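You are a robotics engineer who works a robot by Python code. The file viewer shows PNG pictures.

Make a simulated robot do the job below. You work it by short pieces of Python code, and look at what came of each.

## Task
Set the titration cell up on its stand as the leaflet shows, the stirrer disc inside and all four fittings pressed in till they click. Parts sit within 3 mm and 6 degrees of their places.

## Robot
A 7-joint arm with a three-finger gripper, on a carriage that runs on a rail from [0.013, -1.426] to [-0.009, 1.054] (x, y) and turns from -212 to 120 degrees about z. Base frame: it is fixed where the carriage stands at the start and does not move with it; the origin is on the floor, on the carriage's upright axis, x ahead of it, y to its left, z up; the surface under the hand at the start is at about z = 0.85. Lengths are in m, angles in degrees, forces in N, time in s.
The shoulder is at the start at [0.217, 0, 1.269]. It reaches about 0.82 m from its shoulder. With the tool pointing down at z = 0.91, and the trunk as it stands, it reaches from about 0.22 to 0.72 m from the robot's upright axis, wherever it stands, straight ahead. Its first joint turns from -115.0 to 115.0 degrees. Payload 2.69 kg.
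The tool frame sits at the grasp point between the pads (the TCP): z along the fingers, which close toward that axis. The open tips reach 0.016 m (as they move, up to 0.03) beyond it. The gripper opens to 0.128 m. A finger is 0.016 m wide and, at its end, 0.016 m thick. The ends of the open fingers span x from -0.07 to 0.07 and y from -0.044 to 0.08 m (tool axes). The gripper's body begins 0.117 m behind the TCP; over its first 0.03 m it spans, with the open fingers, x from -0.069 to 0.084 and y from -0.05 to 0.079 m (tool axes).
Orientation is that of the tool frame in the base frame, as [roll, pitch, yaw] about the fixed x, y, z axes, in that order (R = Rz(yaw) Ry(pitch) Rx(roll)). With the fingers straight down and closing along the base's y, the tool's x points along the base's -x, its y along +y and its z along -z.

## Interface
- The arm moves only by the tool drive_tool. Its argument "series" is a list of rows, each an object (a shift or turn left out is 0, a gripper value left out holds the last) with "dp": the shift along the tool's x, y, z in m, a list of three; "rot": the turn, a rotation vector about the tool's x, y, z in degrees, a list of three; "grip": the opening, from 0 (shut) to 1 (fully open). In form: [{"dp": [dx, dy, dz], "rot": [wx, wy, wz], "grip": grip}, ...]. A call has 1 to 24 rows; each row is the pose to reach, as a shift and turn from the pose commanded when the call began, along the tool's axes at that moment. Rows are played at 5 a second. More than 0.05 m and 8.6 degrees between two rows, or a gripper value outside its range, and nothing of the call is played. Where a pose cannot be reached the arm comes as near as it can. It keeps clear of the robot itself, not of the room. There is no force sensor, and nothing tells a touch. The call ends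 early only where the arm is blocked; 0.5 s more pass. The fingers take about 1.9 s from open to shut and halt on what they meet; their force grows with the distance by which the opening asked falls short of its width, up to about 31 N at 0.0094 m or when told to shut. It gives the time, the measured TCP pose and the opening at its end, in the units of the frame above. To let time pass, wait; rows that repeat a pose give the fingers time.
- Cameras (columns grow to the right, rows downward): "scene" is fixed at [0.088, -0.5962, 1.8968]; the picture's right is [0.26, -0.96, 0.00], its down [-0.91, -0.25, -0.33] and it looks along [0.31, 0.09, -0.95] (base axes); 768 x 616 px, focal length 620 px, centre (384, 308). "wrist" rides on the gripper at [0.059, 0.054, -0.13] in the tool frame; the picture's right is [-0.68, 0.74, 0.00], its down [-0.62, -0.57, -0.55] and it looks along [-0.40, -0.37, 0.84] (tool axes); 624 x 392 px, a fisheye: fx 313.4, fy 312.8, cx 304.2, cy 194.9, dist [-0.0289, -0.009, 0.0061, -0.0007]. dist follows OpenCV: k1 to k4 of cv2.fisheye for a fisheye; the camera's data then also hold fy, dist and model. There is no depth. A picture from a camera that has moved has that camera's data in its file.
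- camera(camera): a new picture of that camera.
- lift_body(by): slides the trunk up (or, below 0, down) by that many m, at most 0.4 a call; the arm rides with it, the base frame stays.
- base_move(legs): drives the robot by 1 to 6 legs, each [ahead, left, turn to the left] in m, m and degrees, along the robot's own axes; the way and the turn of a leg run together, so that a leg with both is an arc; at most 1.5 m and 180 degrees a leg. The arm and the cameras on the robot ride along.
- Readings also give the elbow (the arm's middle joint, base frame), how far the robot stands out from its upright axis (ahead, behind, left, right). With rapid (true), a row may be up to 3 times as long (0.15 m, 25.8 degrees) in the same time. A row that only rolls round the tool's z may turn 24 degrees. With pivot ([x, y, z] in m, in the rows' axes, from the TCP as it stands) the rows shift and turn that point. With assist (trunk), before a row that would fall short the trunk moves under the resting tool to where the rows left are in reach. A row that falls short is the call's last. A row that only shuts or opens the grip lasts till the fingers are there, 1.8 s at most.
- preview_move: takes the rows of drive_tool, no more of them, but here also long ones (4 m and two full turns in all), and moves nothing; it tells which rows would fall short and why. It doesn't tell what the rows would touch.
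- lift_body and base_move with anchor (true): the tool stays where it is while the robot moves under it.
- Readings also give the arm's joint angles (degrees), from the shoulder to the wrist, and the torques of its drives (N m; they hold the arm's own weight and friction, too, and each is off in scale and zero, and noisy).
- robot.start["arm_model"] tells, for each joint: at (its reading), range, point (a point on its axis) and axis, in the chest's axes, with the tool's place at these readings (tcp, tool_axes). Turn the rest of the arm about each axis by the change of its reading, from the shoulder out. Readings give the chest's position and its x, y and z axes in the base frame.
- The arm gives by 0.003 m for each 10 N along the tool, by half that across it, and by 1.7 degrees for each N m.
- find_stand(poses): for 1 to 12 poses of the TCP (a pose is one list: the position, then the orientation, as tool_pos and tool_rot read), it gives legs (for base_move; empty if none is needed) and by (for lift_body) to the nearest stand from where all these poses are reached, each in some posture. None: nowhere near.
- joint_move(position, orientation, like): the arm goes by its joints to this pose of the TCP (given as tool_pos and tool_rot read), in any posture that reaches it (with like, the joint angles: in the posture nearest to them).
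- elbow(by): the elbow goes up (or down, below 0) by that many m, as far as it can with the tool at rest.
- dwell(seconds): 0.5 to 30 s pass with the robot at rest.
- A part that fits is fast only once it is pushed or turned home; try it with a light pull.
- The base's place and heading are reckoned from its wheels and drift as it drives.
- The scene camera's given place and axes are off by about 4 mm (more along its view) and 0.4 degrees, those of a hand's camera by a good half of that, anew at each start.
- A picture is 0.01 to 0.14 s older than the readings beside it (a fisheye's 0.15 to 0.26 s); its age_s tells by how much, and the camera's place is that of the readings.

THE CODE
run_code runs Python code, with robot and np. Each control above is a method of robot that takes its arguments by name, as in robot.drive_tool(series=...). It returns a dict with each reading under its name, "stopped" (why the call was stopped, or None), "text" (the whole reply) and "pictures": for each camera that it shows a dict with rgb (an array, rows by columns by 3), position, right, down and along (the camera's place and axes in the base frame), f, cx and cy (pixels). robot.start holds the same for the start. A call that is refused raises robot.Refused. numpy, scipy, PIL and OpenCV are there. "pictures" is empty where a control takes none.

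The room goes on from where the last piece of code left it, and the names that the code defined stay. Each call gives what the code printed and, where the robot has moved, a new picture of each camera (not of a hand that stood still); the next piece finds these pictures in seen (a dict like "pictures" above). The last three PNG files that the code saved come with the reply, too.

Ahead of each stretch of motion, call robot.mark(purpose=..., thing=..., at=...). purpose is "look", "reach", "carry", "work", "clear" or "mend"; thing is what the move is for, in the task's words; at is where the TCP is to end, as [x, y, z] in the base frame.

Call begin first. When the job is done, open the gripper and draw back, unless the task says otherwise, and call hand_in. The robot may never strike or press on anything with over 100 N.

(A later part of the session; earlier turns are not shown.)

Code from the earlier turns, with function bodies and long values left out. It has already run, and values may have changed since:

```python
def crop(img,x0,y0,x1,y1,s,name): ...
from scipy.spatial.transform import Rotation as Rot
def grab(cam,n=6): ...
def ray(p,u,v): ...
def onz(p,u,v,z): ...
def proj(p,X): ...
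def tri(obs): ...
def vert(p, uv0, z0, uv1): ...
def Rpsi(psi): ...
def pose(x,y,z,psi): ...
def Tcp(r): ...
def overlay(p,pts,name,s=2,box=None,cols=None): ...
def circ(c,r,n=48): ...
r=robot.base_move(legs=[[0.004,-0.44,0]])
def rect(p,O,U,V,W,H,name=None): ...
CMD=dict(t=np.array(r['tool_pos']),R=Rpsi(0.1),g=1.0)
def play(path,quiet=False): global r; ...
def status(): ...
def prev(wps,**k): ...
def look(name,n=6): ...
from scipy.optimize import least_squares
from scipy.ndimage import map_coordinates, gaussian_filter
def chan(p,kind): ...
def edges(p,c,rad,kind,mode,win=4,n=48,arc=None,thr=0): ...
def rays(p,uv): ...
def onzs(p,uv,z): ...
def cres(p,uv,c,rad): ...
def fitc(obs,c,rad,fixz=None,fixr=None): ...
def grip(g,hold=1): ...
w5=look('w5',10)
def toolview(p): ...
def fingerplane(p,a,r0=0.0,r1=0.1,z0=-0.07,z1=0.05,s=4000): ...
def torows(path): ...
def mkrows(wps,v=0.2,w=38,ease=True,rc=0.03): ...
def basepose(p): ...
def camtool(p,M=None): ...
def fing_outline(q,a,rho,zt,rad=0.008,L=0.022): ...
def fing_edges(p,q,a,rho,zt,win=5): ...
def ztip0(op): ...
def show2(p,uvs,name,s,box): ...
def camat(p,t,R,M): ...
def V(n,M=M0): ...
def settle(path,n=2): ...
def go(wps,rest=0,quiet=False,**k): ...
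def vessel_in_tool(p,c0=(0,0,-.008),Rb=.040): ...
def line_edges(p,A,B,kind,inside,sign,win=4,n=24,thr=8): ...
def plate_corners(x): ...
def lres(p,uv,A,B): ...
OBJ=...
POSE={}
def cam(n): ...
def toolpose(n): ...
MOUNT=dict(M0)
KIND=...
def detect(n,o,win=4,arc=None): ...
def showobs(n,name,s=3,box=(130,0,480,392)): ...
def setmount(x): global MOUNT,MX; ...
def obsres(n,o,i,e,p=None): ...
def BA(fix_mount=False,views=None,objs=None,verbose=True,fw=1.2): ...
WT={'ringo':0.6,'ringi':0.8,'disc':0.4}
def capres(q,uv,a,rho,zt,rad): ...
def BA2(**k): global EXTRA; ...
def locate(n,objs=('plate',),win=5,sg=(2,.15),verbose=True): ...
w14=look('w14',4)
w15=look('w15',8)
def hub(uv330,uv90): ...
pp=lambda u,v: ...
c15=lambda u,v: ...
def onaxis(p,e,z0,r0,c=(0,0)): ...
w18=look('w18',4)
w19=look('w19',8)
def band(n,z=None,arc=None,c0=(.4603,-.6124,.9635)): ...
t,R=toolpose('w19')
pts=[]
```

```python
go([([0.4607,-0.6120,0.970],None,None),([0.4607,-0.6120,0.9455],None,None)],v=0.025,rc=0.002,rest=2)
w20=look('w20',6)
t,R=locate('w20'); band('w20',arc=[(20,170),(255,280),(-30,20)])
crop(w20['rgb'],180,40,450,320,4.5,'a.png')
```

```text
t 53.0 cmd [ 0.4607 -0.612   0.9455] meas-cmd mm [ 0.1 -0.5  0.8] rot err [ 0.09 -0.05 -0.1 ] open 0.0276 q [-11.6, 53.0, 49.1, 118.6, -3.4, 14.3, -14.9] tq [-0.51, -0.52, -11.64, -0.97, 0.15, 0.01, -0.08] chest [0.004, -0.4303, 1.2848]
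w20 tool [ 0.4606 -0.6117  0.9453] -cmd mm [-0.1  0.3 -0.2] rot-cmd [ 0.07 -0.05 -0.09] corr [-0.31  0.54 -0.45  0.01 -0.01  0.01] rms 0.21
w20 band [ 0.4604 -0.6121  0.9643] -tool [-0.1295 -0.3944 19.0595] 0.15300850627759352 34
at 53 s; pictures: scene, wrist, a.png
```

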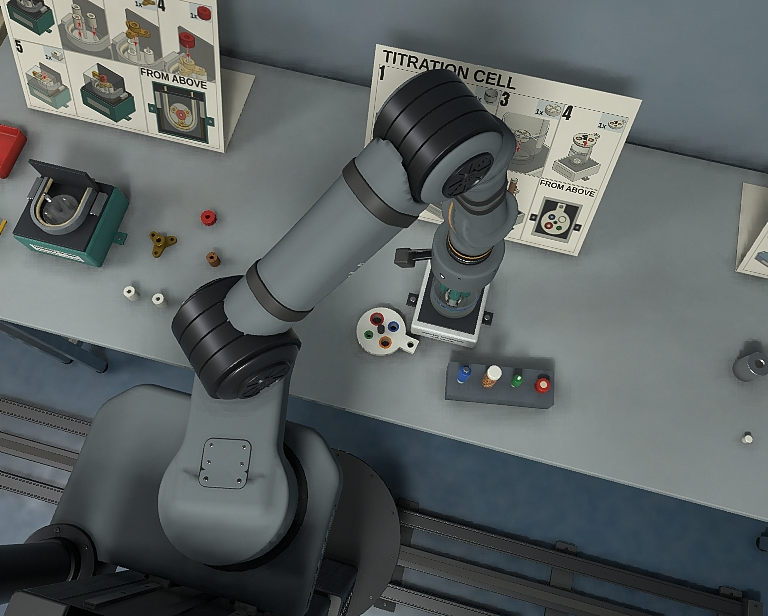

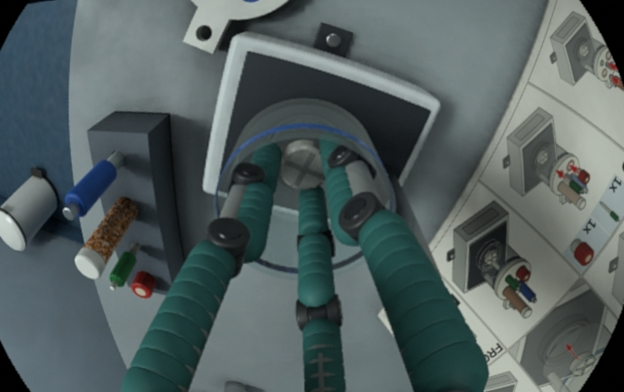

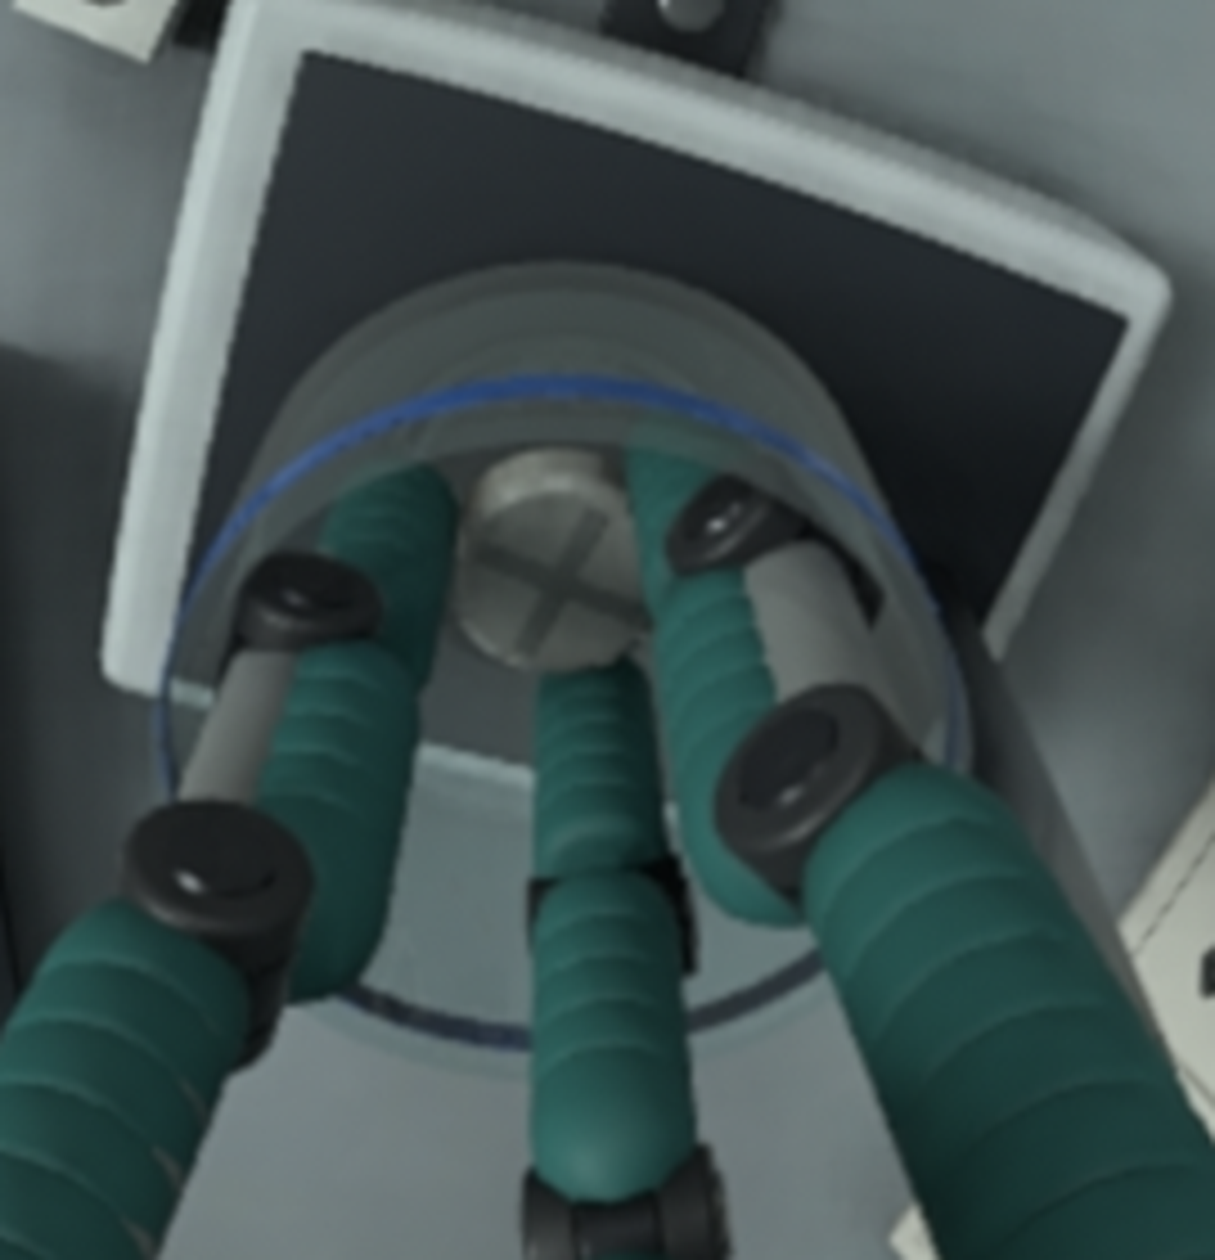

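```python
play([(np.array([0.4606,-0.6123,0.9500]),CMD['R'],CMD['g'])],quiet=False)
robot.mark(purpose="clear",thing="stirrer disc",at=[0.4606,-0.6123,1.02])
play([(CMD['t'].copy(),CMD['R'],0.233)]*2)
w21=look('w21',6)
t,R=locate('w21'); band('w21',arc=[(20,170),(255,280),(-30,20)])
crop(w21['rgb'],220,80,400,260,6,'a.png')
```

```text
t 53.6 cmd [ 0.4606 -0.6123  0.95  ] meas-cmd mm [ 1.4  0.9 -1.2] rot err [ 0.05  0.09 -0.1 ] open 0.0276 q [-11.6, 52.8, 48.5, 118.6, -4.0, 15.0, -14.4] tq [-0.71, -0.04, -12.7, -1.57, -0.03, 0.0, 0.0] chest [0.0043, -0.4303, 1.2847]
t 54.1 cmd [ 0.4606 -0.6123  0.95  ] meas-cmd mm [ 1.3  0.8 -1.1] rot err [ 0.05  0.09 -0.1 ] open 0.0296 q [-11.6, 52.8, 48.5, 118.7, -3.9, 14.9, -14.5] tq [-0.84, 0.16, -13.22, -1.33, 0.01, 0.03, -0.05] chest [0.0043, -0.4304, 1.2848]
w21 tool [ 0.4615 -0.6112  0.9476] -cmd mm [ 0.9  1.1 -2.4] rot-cmd [-0.15  0.1  -0.05] corr [ 0.51  0.21 -2.02 -0.18  0.03  0.02] rms 0.46
w21 band [ 0.4604 -0.6119  0.9642] -tool [-1.0882 -0.6953 16.6284] 0.12092729728358327 32
at 54 s; pictures: scene, wrist, a.png
```

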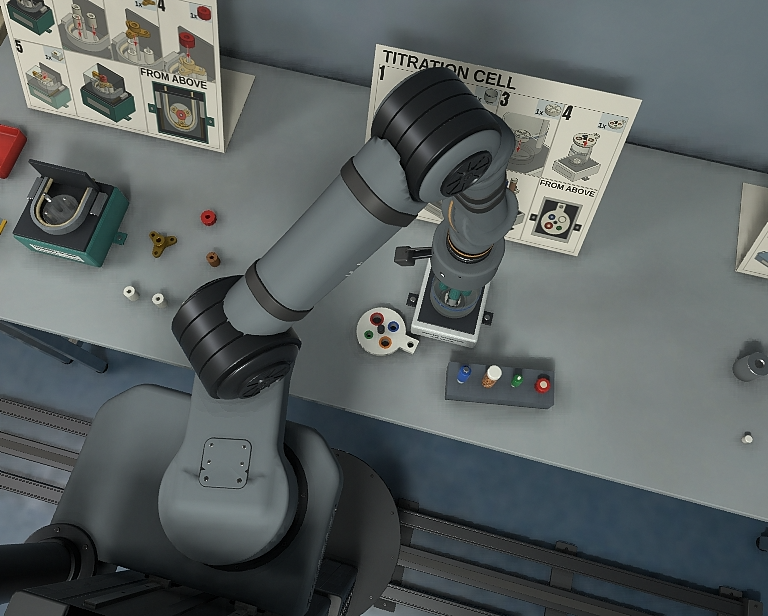

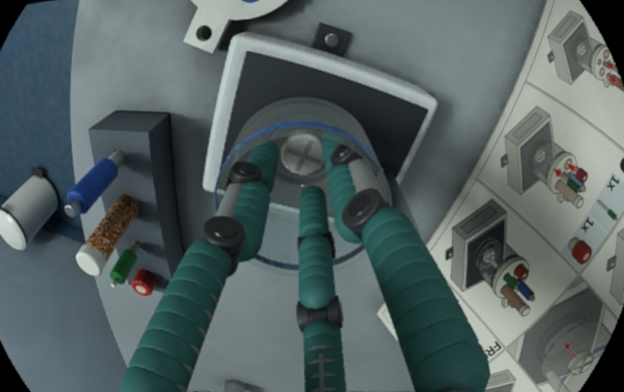

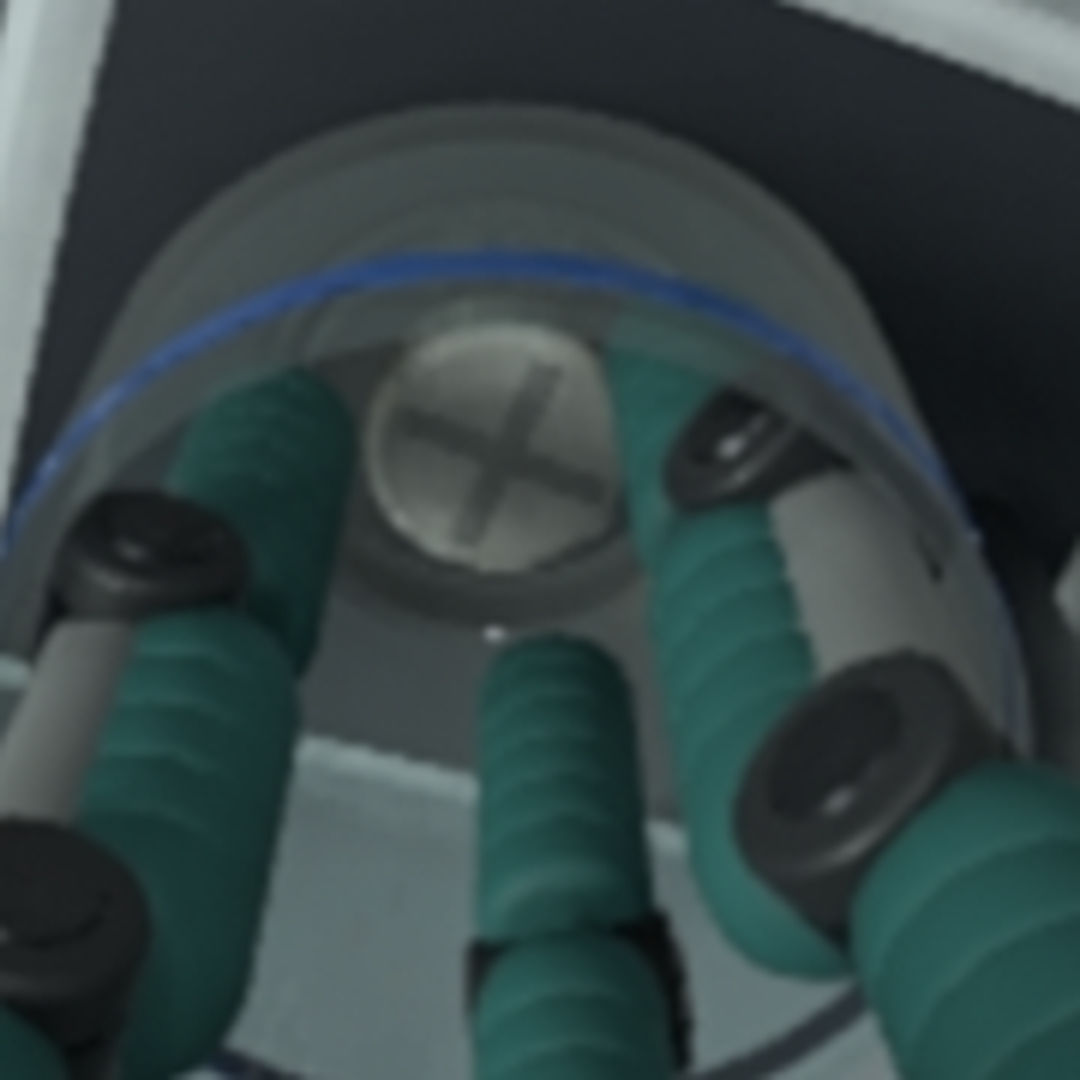

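```python
p=cam('w21'); cc=np.array([.461,-.6115,.905])
for it in range(2):
    e=edges(p,cc,.0138,'R',-1,win=4,thr=2,n=48,arc=[(65,350)]); c_a,_,sd=fitc([(p,e)],cc,.0138,fixr=.0138); cc,rd,sd2=fitc([(p,e)],cc,.0138,fixz=.905)
print(c_a,sd,cc,rd,sd2,len(e), onz(p,220+505/6-.5,80+455/6-.5,.905))
# lid: rim circle, lug hole
zl=OBJ['red'][2]
lc=np.mean([OBJ[k][:3] for k in('red','green','blue','orange')],0); print('ports mean',lc)
for k in('red','green','blue','orange'):
    d=OBJ[k][:3]-lc; print(k,np.hypot(d[0],d[1]),np.degrees(np.arctan2(d[1],d[0])))
obs=[];obh=[]
for n in('w2','w15','w16','w18','w6'):
    if n not in POSE: locate(n,('plate','red','green','blue','orange'))
    p=cam(n); e=edges(p,lc,.044,'R',-1,win=4,thr=6,n=72,arc=[(-75,230)] if n!='w6' else [(-75,130)]); obs.append((p,e))
print('lid rim',fitc(obs,lc,.044,fixz=zl))
h0=onz(cam('w19'),180+151/4-.5,115/4-.5,zl); print(h0)
for n in('w2','w15','w16','w18','w19','w20','w13','w12'):
    p=cam(n); e=edges(p,h0,.005,'R',1,win=3,thr=6,n=24); obh.append((p,e)); 
hole=fitc(obh,h0,.005); print('lug hole',hole); d=hole[0]-lc; print(np.hypot(d[0],d[1]),np.degrees(np.arctan2(d[1],d[0])))
# inner radii of ports
for k,r0 in(('red',.0085),('green',.004),('blue',.006),('orange',.007)):
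    print(k,fitc([(cam(n),edges(cam(n),OBJ[k][:3],r0,KIND[k][0],1,win=2.5,thr=3,n=24)) for n in('w15','w16','w18')],OBJ[k][:3],r0,fixz=zl))
crop(w14['rgb'],385,190,445,290,10,'a.png'); crop(w15['rgb'],235,290,295,392,10,'b.png'); crop(w5['rgb'],370,170,430,260,10,'c.png')
```

```text
[ 0.4611 -0.6126  0.907 ] 0.3310350335167606 [ 0.4613 -0.6135  0.905 ] 0.013956731797761695 0.33103556184471433 38 [ 0.462  -0.6138  0.905 ]
ports mean [ 0.3847 -0.5054  0.8666]
red 0.02253369353128098 33.819526346976566
green 0.022560381088661367 124.5296963972604
blue 0.022514894737609578 -55.31769656302445
orange 0.0225931398539536 -146.06304244939864
w18 tool [ 0.511  -0.4866  0.899 ] -cmd mm [-0.   1.2 -1. ] rot-cmd [ 0.09  0.07 -0.03] corr [-0.2   0.41  0.15  0.05  0.02  0.05] rms 0.31
lid rim (array([ 0.3848, -0.5053,  0.8666]), np.float64(0.04303828237796191), np.float64(0.9922418257623832))
[ 0.3743 -0.5603  0.8666]
lug hole (array([ 0.3742, -0.5608,  0.8665]), np.float64(0.005475692528900978), np.float64(0.2891968485134411))
0.056384042165984874 -100.71004506734153
red (array([ 0.4034, -0.4929,  0.8666]), np.float64(0.008534882477638506), np.float64(0.17377733366131534))
green (array([ 0.3719, -0.4869,  0.8666]), np.float64(0.004001892972472585), np.float64(0.12842487150031992))
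blue (array([ 0.3977, -0.524 ,  0.8666]), np.float64(0.005943352513012861), np.float64(0.16357798283211952))
orange (array([ 0.3665, -0.518 ,  0.8666]), np.float64(0.007321907419963384), np.float64(0.2850970226741765))
at 54 s; pictures: a.png, b.png, c.png
```

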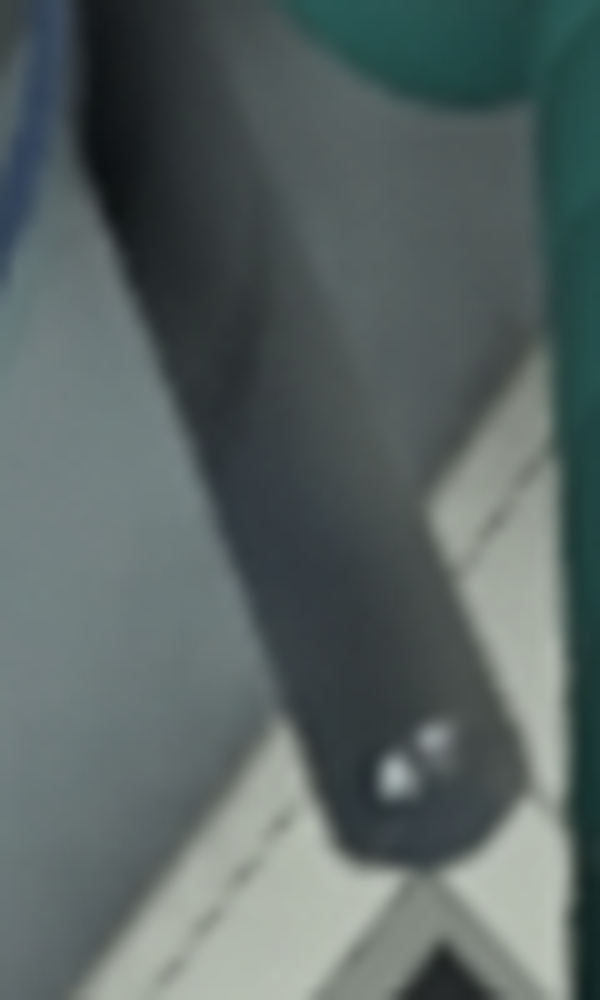

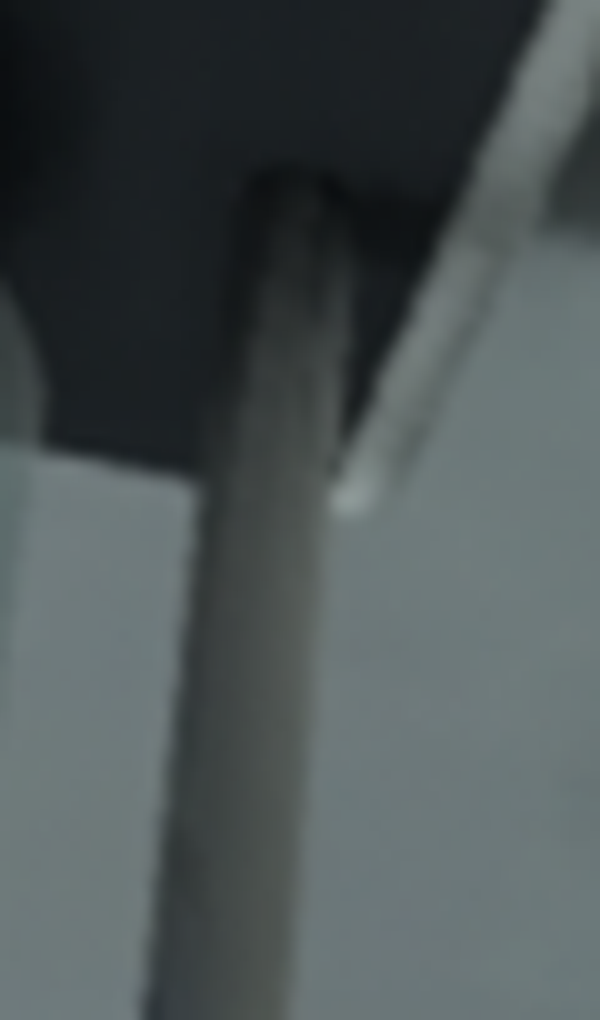

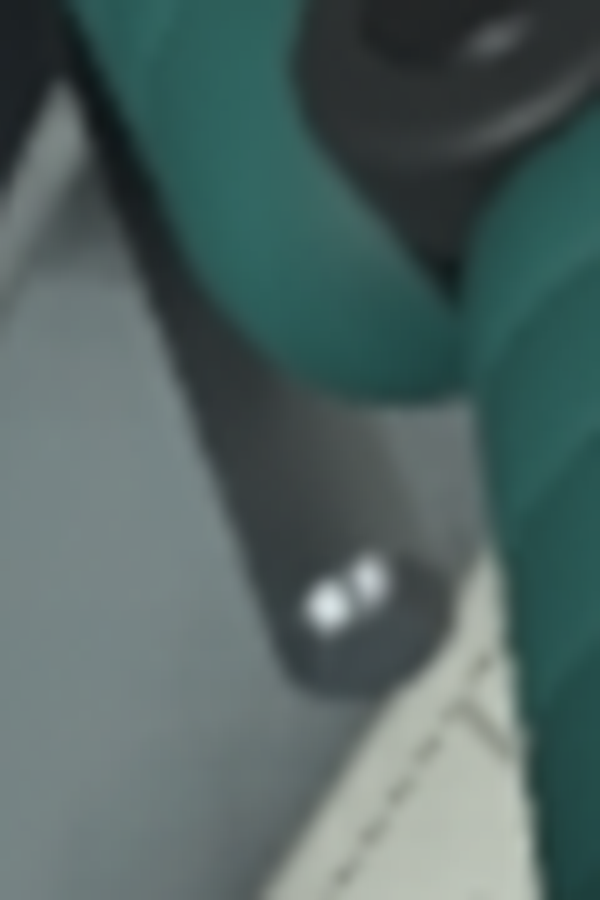

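```python
go([([0.4602,-0.6127,1.012],None,0.17)],v=0.08,quiet=True)
robot.mark(purpose="reach",thing="lid",at=[0.3847,-0.5054,0.881])
go([([0.445,-0.59,1.016],-24,None),([0.398,-0.524,1.008],-5,0.79),([0.3847,-0.5058,0.93],5,None),([0.3847,-0.5058,0.881],5,None,0.06)],v=0.14,rc=0.015,rest=2)
w22=look('w22',6)
t,R=locate('w22',('plate','red','green','blue','orange'))
print('lid in tool',R.inv().apply(lc-t),'base',lc-t)
crop(w22['rgb'],130,50,480,330,4,'a.png')
```

```text
t 58.8 cmd [ 0.3847 -0.5058  0.881 ] meas-cmd mm [ 0.   1.5 -1.1] rot err [-0.1  -0.01  0.1 ] open 0.101 q [-28.8, 68.2, 60.8, 135.1, 4.6, -18.4, -39.6] tq [-0.75, 0.02, -11.1, 1.75, -0.03, 0.02, -0.03] chest [0.0044, -0.4304, 1.2846]
w22 tool [ 0.3844 -0.5055  0.8789] -cmd mm [-0.3  0.3 -2.1] rot-cmd [ 0.13 -0.7   0.35] corr [-0.47 -0.2  -1.42  0.15 -0.67  0.34] rms 0.67
lid in tool [-0.0002  0.      0.0123] base [ 0.0003  0.0001 -0.0123]
at 59 s; pictures: scene, wrist, a.png
```

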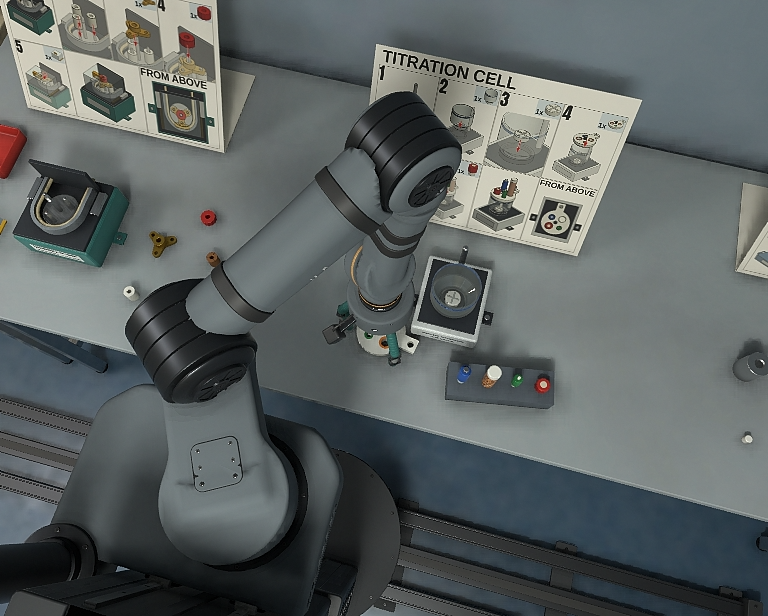

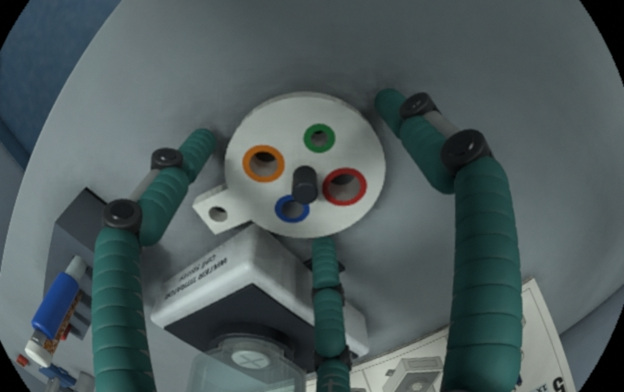

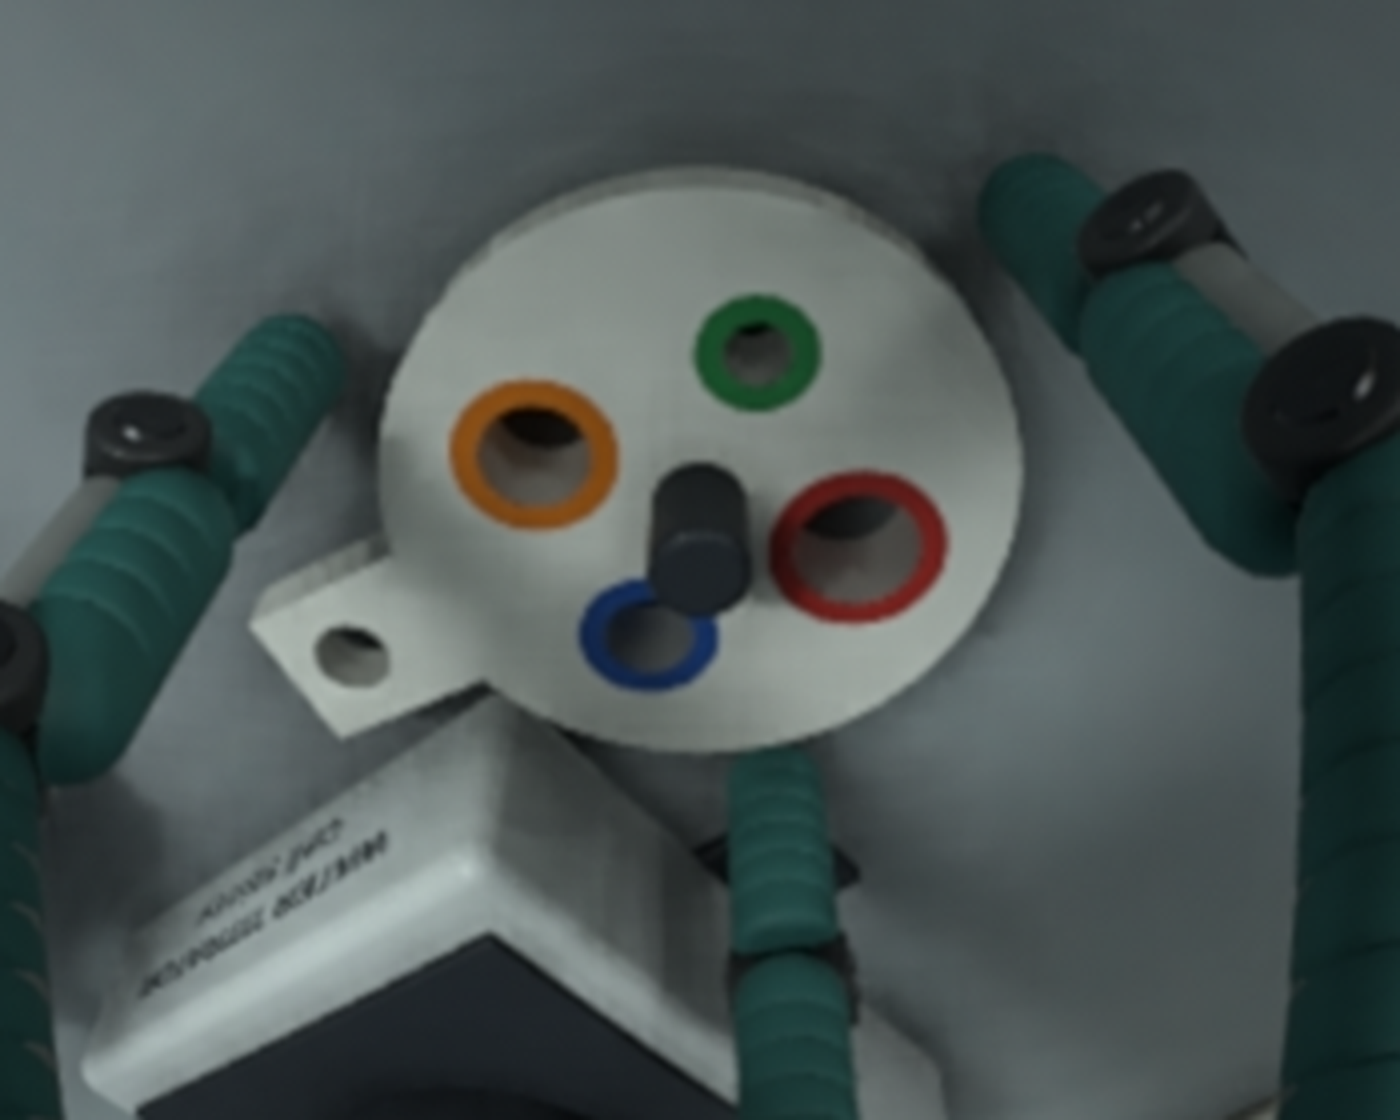

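```python
LID={'blue':(.0225,45,.0097),'red':(.0225,135,.0121),'green':(.0225,-135,.0077),'orange':(.0225,-45,.011),'hole':(.0562,0,.0055),'rim':(0,0,.043)}
LK={'blue':('blue',-1,4),'red':('red',-1,4),'green':('green',-1,3),'orange':('orange',-1,4),'hole':('R',1,5),'rim':('R',-1,5)}
def lidpt(k): r_,a,_=LID[k]; return np.array([r_*np.cos(np.radians(a)),r_*np.sin(np.radians(a)),0])
def inframe(p,t,R):
    q=dict(p); Ri=R.inv(); q['position']=Ri.apply(p['position']-t)
    for k in('right','down','along'): q[k]=Ri.apply(p[k])
    return q
def fitlid(p,t0,R0,feats=tuple(LID),win=4,tilt=1.0,arcs={},zsd=None,show=None,box=(130,50,480,330),s=4):
    """lid pose (top centre, x to the lug) in the frame of camera p"""
    x=np.zeros(6); un=lambda x:(np.array(t0)+x[:3]*1e-3,R0*Rot.from_rotvec(x[3:],degrees=True))
    for it in range(3):
        q=inframe(p,*un(x)); Ed={}
        for k in feats:
            kd,m,th=LK[k]; e=edges(q,lidpt(k),LID[k][2],kd,m,win=win if it==0 else 2,thr=th,n=72 if k=='rim' else 28,arc=arcs.get(k,[(20,340)] if k=='rim' else None))
            if len(e)>5: Ed[k]=e
        def f(x):
            q=inframe(p,*un(x)); o=[cres(q,e,lidpt(k),LID[k][2])/.25 for k,e in Ed.items()]+[x[3:5]/tilt*2]
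            if zsd: o.append([x[2]/zsd*2])
            return np.concatenate(o)
        s_=least_squares(f,x,loss='cauchy'); x=s_.x
    q=inframe(p,*un(x))
    if show: show2(p,[np.vstack(list(Ed.values())),np.vstack([proj(q,circ(lidpt(k),LID[k][2],40)) for k in feats])],show,s,box)
    print('lid fit',np.round(x,2),{k:(len(e),np.round(np.median(np.abs(cres(q,e,lidpt(k),LID[k][2]))),2)) for k,e in Ed.items()})
    return un(x)
Rz=lambda a:Rot.from_euler('z',a,degrees=True)
tl,Rl=fitlid(cam('w22'),lc,Rz(-100.7),show='a.png')
t,R=toolpose('w22'); LT=(R.inv().apply(tl-t),R.inv()*Rl); print(LT[0],LT[1].apply([0,0,1]),LT[1].apply([1,0,0]))
```

```text
lid fit [ 0.03  0.    0.11 -0.14  0.23  0.12] {'blue': (24, np.float64(0.11)), 'red': (28, np.float64(0.11)), 'green': (28, np.float64(0.1)), 'orange': (28, np.float64(0.21)), 'hole': (28, np.float64(0.28)), 'rim': (64, np.float64(0.19))}
[-0.0002  0.      0.0122] [-0.0136 -0.0033 -0.9999] [ 0.2744 -0.9616 -0.0006]
at 59 s; pictures: a.png
```

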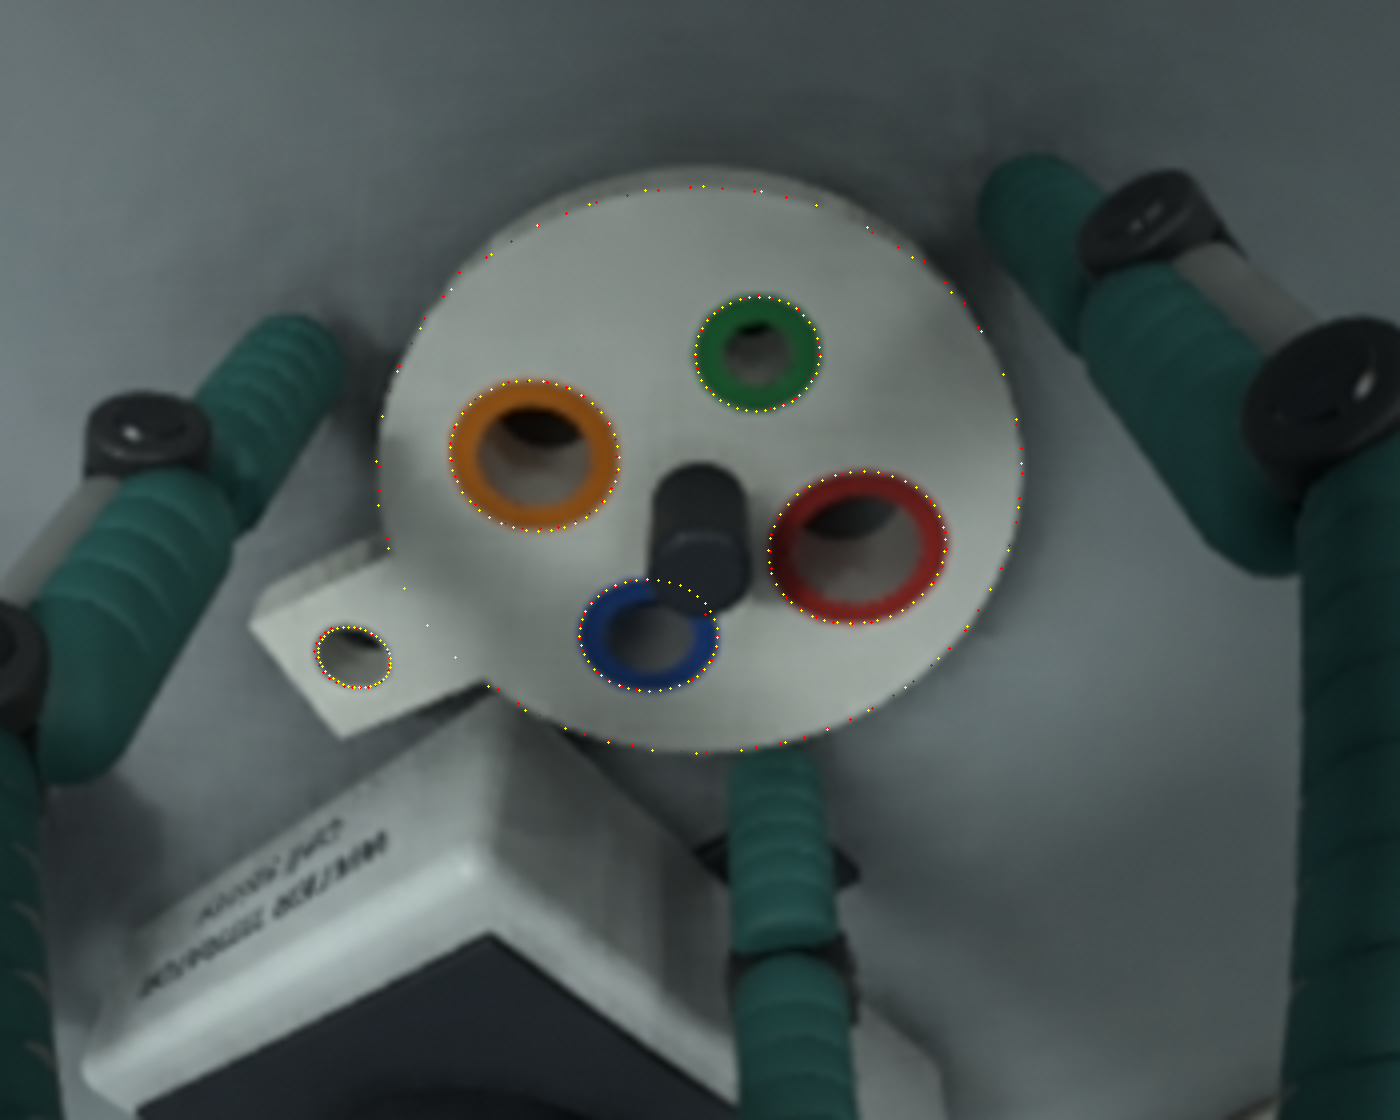

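```python
play([(CMD['t']+[0,0,.0008],CMD['R'],0.57)],quiet=True)
grip(0.57,1)
print(r['text'])
```

```text
t 60.1 cmd [ 0.3847 -0.5058  0.8818] meas-cmd mm [-0.1  1.5 -1.6] rot err [-0.1  -0.01  0.1 ] open 0.0844 q [-28.8, 68.2, 60.8, 135.1, 4.6, -18.3, -39.6] tq [-1.03, -0.35, -11.05, 1.41, 0.13, -0.07, -0.04] chest [0.0044, -0.4304, 1.2846]
clock: 60.1
tool_pos: [0.3846, -0.5043, 0.8802]
tool_rot: [-179.9, 0.0, -174.9]
opening: 0.0844
joint angles: [-28.8, 68.2, 60.8, 135.1, 4.6, -18.3, -39.6]
joint torques: [-1.03, -0.35, -11.05, 1.41, 0.13, -0.07, -0.04]
elbow: [0.4073, -0.5235, 1.3931]
joints allow a turn about the tool's z of: [360.0, -150.0]
trunk travel left (down, up): [-0.901, 0.089]
robot x, y, heading: [0.0047, -0.4322, 0.2]
stands out: [0.478, 0.219, 1.696, 1.206]
chest position: [0.0044, -0.4304, 1.2846]
chest axes: [[1.0, 0.003, 0.0], [-0.003, 1.0, 0.0], [0.0, 0.0, 1.0]]
at 60 s; pictures: scene, wrist
```

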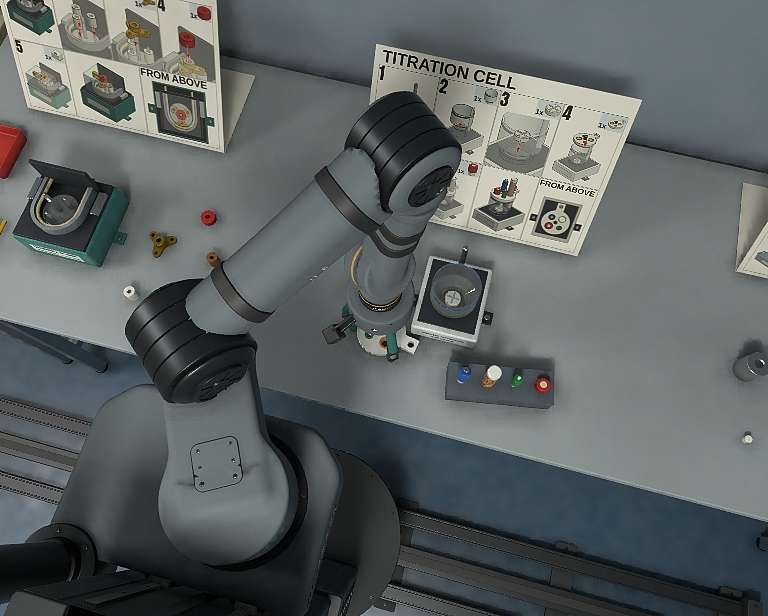

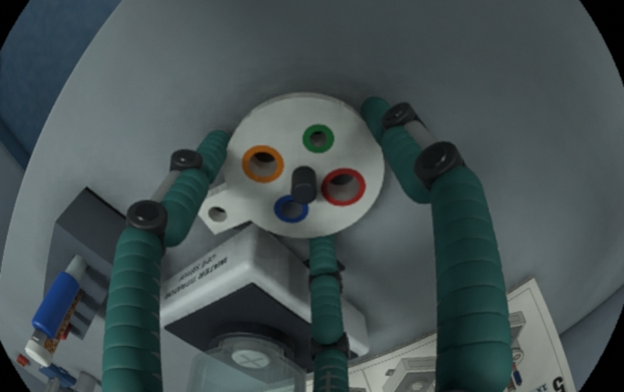

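```python
def sil_edges(p,c,rad,z0,z1,kind='gray',sign=1,win=3,n=12,thr=3,sides=(1,-1)):
    """silhouette edges of an upright cylinder; sign=+1: brighter outside, 0: either"""
    I=chan(p,kind); out=[]; o=p['position']
    d=np.array([c[0]-o[0],c[1]-o[1],0]); D=np.linalg.norm(d); d/=D; s=np.array([-d[1],d[0],0]); k=rad/D
    for sg in sides:
        nv=sg*s*np.sqrt(1-k*k)-d*k
        for z in np.linspace(z0,z1,n):
            X=np.array([c[0],c[1],z])+rad*nv; q=proj(p,X)[0]; tg=proj(p,X+[0,0,1e-3])[0]-q; tg/=np.linalg.norm(tg); nn=np.array([tg[1],-tg[0]])
            if nn@(proj(p,X+nv*1e-3)[0]-q)<0: nn=-nn
            ss=np.arange(-win-1,win+1.01,.1); xy=q+ss[:,None]*nn
            if xy.min()<1 or xy[:,0].max()>I.shape[1]-2 or xy[:,1].max()>I.shape[0]-2: continue
            v=gaussian_filter(np.mean([map_coordinates(I,[xy[:,1]+j*tg[1],xy[:,0]+j*tg[0]],order=1) for j in(-1,0,1)],0),5); g=np.gradient(v,.1); g=np.abs(g) if sign==0 else sign*g
            i=10+np.argmax(g[10:-10])
            if g[i]>thr and 10<i<len(ss)-11: out.append(q+ss[i]*nn)
    return np.array(out).reshape(-1,2)
def silres(p,uv,c,rad,ax=(0,0,1.)):
    d=rays(p,uv); n=np.cross(d,ax); n/=np.linalg.norm(n,axis=1)[:,None]; w=np.array(c)-p['position']
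    return (np.abs(n@w)-rad)/np.linalg.norm(w)*p['f']
rc_=np.array([.5167,-.612]);rr=.0045
for it in range(2):
    ob=[(cam(n),sil_edges(cam(n),rc_,rr,z0,z1,thr=6)) for n,z0,z1 in(('w14',.965,.992),('w15',.93,.95),('w16',.915,.93),('w19',.95,.985),('w5',.975,.99),('w2',.95,.985),('w12',.975,.99),('w18',.92,.94))]
    s=least_squares(lambda x:np.concatenate([silres(p,e,[x[0],x[1],.97],x[2]) for p,e in ob if len(e)]),[*rc_,rr],loss='cauchy',f_scale=.3,x_scale=.001); rc_=s.x[:2];rr=s.x[2]
    print(s.x,[(len(e),np.round(np.median(np.abs(silres(p,e,[*rc_,.97],rr))),2)) for p,e in ob if len(e)])
overlay(cam('w14'),[circ([*rc_,z],rr,30) for z in(.992,.996,1.0)],'a.png',12,(395,235,445,290))
d=rc_-[.4604,-.6123]; print(np.hypot(*d),np.degrees(np.arctan2(d[1],d[0])))
```

```text
[ 0.5179 -0.6125  0.0048] [(19, np.float64(0.22)), (24, np.float64(0.08)), (22, np.float64(0.07)), (19, np.float64(0.26)), (20, np.float64(0.19)), (24, np.float64(0.13)), (19, np.float64(0.05)), (24, np.float64(0.13))]
[ 0.5179 -0.6126  0.0048] [(19, np.float64(0.21)), (24, np.float64(0.09)), (24, np.float64(0.09)), (18, np.float64(0.29)), (21, np.float64(0.2)), (24, np.float64(0.14)), (20, np.float64(0.1)), (24, np.float64(0.15))]
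0.057481630384708174 -0.26435191966281674
at 60 s; pictures: a.png
```

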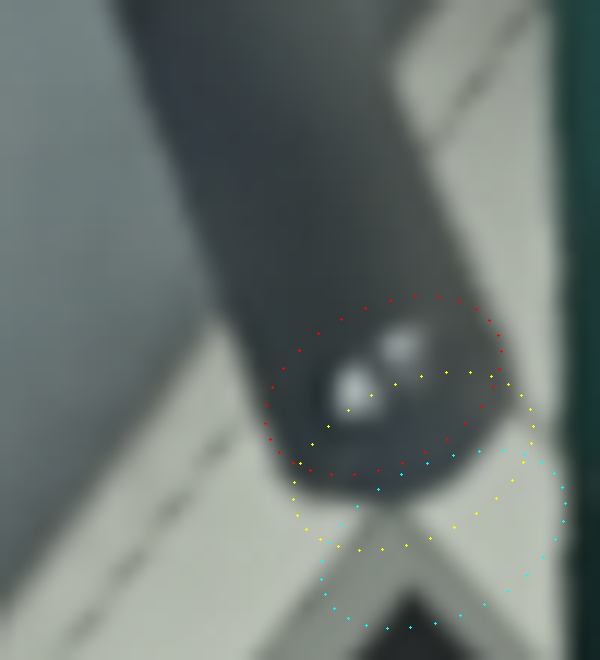

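```python
robot.mark(purpose="carry",thing="lid",at=[0.461,-0.6124,0.993])
go([([0.3847,-0.5058,0.935],5,None,0.08),([0.390,-0.514,1.03],48,None),([0.4608,-0.6126,1.042],98,None),([0.4608,-0.6126,1.026],105.5,None,0.05)],v=0.14,rc=0.012,rest=2)
w23=look('w23',8)
t,R=locate('w23')
tl,Rl=fitlid(cam('w23'),t+R.apply(LT[0]),R*LT[1],show='a.png',box=(130,20,480,330))
print(tl,Rl.as_euler('xyz',degrees=True),'in tool',R.inv().apply(tl-t),(R.inv()*Rl).apply([0,0,1]))
print('hole',tl+Rl.apply(lidpt('hole')))
```

```text
t 64.6 cmd [ 0.4608 -0.6126  1.026 ] meas-cmd mm [-0.5  1.7 -2. ] rot err [-0.03  0.1   0.1 ] open 0.0844 q [-5.6, 44.9, 33.2, 123.5, -7.0, 27.0, -151.3] tq [0.21, -0.24, -11.8, -2.62, -0.02, 0.16, -0.02] chest [0.0018, -0.4301, 1.2833]
w23 tool [ 0.4616 -0.6121  1.0249] -cmd mm [ 0.8  0.5 -1.1] rot-cmd [-0.01  0.02  0.02] corr [ 0.74 -0.08 -0.05 -0.   -0.01  0.01] rms 0.12
lid fit [ 0.61  0.06 -0.42 -0.08  0.35  0.05] {'blue': (24, np.float64(0.1)), 'red': (28, np.float64(0.1)), 'green': (28, np.float64(0.11)), 'orange': (28, np.float64(0.21)), 'hole': (28, np.float64(0.55)), 'rim': (61, np.float64(0.18))}
[ 0.4621 -0.6118  1.0123] [-0.8904  0.3362 -0.3656] in tool [-0.0001 -0.0006  0.0126] [-0.0133 -0.0095 -0.9999]
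hole [ 0.5183 -0.6122  1.012 ]
at 65 s; pictures: scene, wrist, a.png
```

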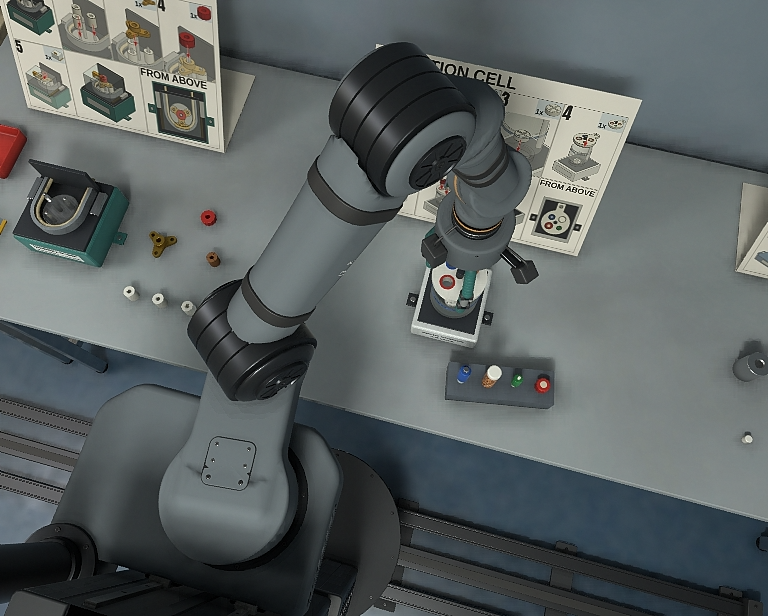

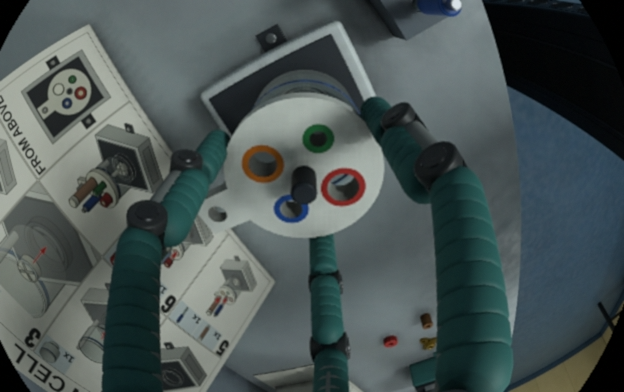

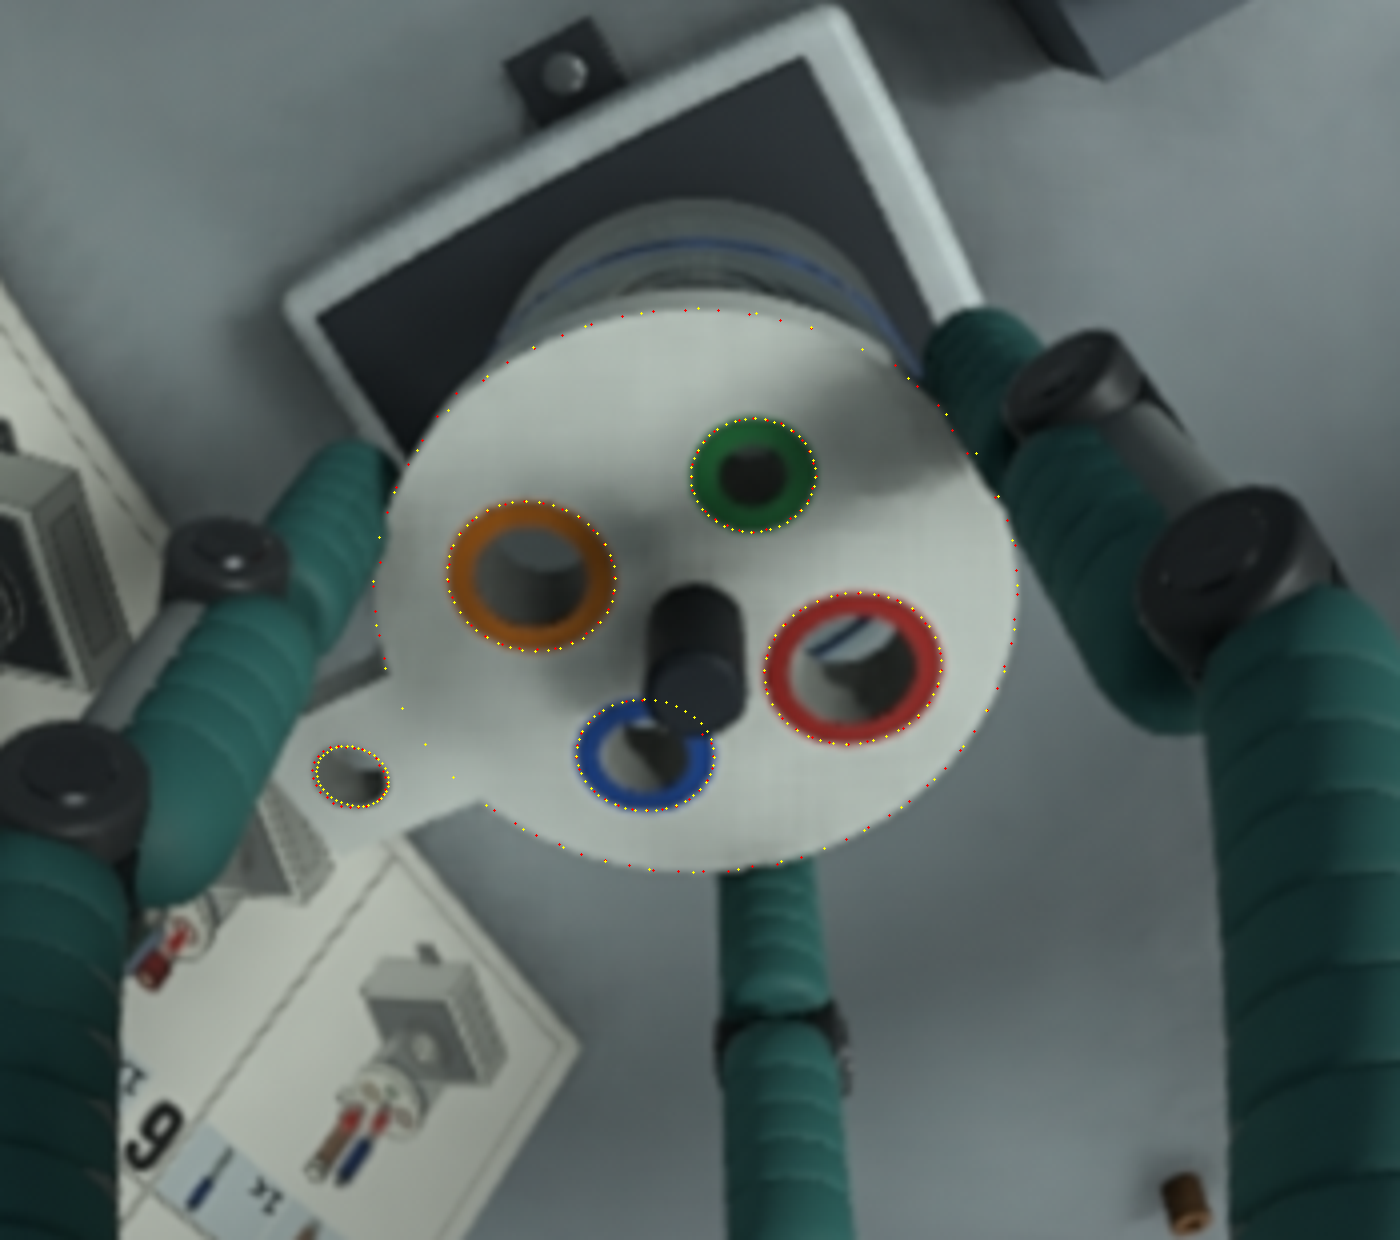

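```python
band('w23',z=.9638,arc=[(175,305)])
OBJ['band']=np.array([.4604,-.6122,.9638,.0395]); KIND['band']=('blue',0,6)
detect('w14','band',3); detect('w19','band',3,arc=[(20,170),(255,280),(-30,20)]); detect('w23','band',3,arc=[(175,305)]); detect('w21','band',3,arc=[(20,170),(255,280),(-30,20)])
WT['band']=0.5
BA2(); MF=MOUNT
t,R=toolpose('w23'); print(t-CMD['t'])
tl,Rl=fitlid(cam('w23'),tl,Rl); print(tl,Rl.as_euler('xyz',degrees=True),'in tool',R.inv().apply(tl-t),(R.inv()*Rl).apply([0,0,1]))
q=inframe(cam('w23'),tl,Rl); hh=fitc([(q,edges(q,lidpt('hole'),.0057,'R',1,win=2,thr=4,n=32))],lidpt('hole'),.0057,fixz=0); print(hh,tl+Rl.apply(hh[0]))
ob=[(cam(n),e) for n,(p,e) in zip(('w14','w15','w16','w19','w5','w2','w12','w18'),ob)]
s=least_squares(lambda x:np.concatenate([silres(p,e,[x[0],x[1],.97],x[2]) for p,e in ob if len(e)]),[*rc_,rr],loss='cauchy',f_scale=.3,x_scale=.001); print('rod',s.x)
```

```text
w23 band [ 0.4606 -0.6128  0.9638] -tool [ -1.0123  -0.7396 -61.1251] 0.16377443198355598 25
cost 507.5 N 4497 mount [ 0.6429 -0.0738 -1.3466 -0.5531  0.3713 -0.1488] sd [0.3045 0.2834 1.5576 0.0536 0.0532 0.0445]
  sc [-3.58 -1.33 10.22  0.18  0.22 -0.07]
  w1 [ 1.4   0.29  0.79 -0.04 -0.1   0.05]
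  w11 [-0.12 -0.58  0.58  0.04 -0.01 -0.08]
  w12 [ 0.18  0.6  -0.76 -0.05  0.02  0.03]
  w13 [-0.04  0.24  0.01  0.    0.    0.03]
  w14 [ 0.05  0.04 -0.5  -0.01 -0.02 -0.04]
  w15 [-0.02  0.53 -0.44  0.03  0.06  0.05]
  w16 [0.36 0.84 0.32 0.03 0.   0.05]
  w18 [-0.16  0.19  0.37 -0.01  0.01  0.05]
  w19 [-0.65 -0.12 -1.52  0.03  0.07 -0.06]
  w2 [-0.07 -0.67  0.68 -0.05 -0.02 -0.04]
  w20 [-0.37  0.47  0.14  0.    0.    0.01]
  w21 [ 0.39  0.08 -1.24 -0.06  0.01  0.03]
  w22 [-0.24 -0.23 -0.78  0.09 -0.07  0.08]
  w23 [ 0.47 -0.11 -0.03 -0.   -0.02  0.01]
  w3 [-0.26  0.11  3.31  0.27  0.03 -0.12]
  w4 [-0.61 -0.34  0.5   0.12 -0.01 -0.08]
  w5 [ 0.65  4.04  2.48 -0.17  0.01  0.02]
  w6 [ 0.37 -5.17 -0.2  -0.11  0.05 -0.15]
  w7 [-0.38  0.06  3.21  0.24  0.02 -0.05]
  w8 [-0.07 -0.41  0.82  0.05 -0.02 -0.07]
  w9 [-0.22 -0.54  0.61  0.08 -0.02 -0.07]
  band [ 0.4607 -0.6136  0.9622  0.0403] sd [0.8 2.3 4.  1.2]
  blue [ 0.3975 -0.5241  0.8671  0.0097] sd [0.2 0.3 1.6 0. ]
  disc [ 0.5113 -0.4865  0.8601  0.0138] sd [0.3 0.4 1.7 0.1]
  green [ 0.3721 -0.4868  0.8673  0.0077] sd [0.3 0.3 1.6 0. ]
  orange [ 0.3661 -0.5182  0.8671  0.0109] sd [0.3 0.3 1.6 0. ]
  plate [ 0.4708 -0.6122  0.8926  0.0601  0.0501  0.0085] sd [0.2 0.3 1.6 0.1 0.1 1. ]
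  red [ 0.4035 -0.4928  0.8672  0.0121] sd [0.2 0.3 1.6 0. ]
  ringi [ 0.4606 -0.6124  0.9025  0.0254] sd [0.3 0.8 2.5 0.4]
  ringo [ 0.4606 -0.6124  0.9025  0.0311] sd [0.3 0.8 2.5 0.3]
  ft [ 0.0009 -0.0001] sd [0.3 0.1]
[ 0.0005  0.0005 -0.0011]
lid fit [-0.35 -0.2   0.22  0.05 -0.07 -0.02] {'blue': (24, np.float64(0.11)), 'red': (28, np.float64(0.1)), 'green': (28, np.float64(0.11)), 'orange': (28, np.float64(0.22)), 'hole': (28, np.float64(0.54)), 'rim': (62, np.float64(0.18))}
[ 0.4617 -0.612   1.0126] [-0.8375  0.266  -0.3822] in tool [ 0.     -0.0004  0.0124] [-0.0126 -0.0083 -0.9999]
(array([ 0.0568, -0.0001,  0.    ]), np.float64(0.00567311283578285), np.float64(0.1290742277873673)) [ 0.5185 -0.6125  1.0123]
rod [ 0.5178 -0.6124  0.0048]
at 65 s; pictures: none, as the robot has not moved
```

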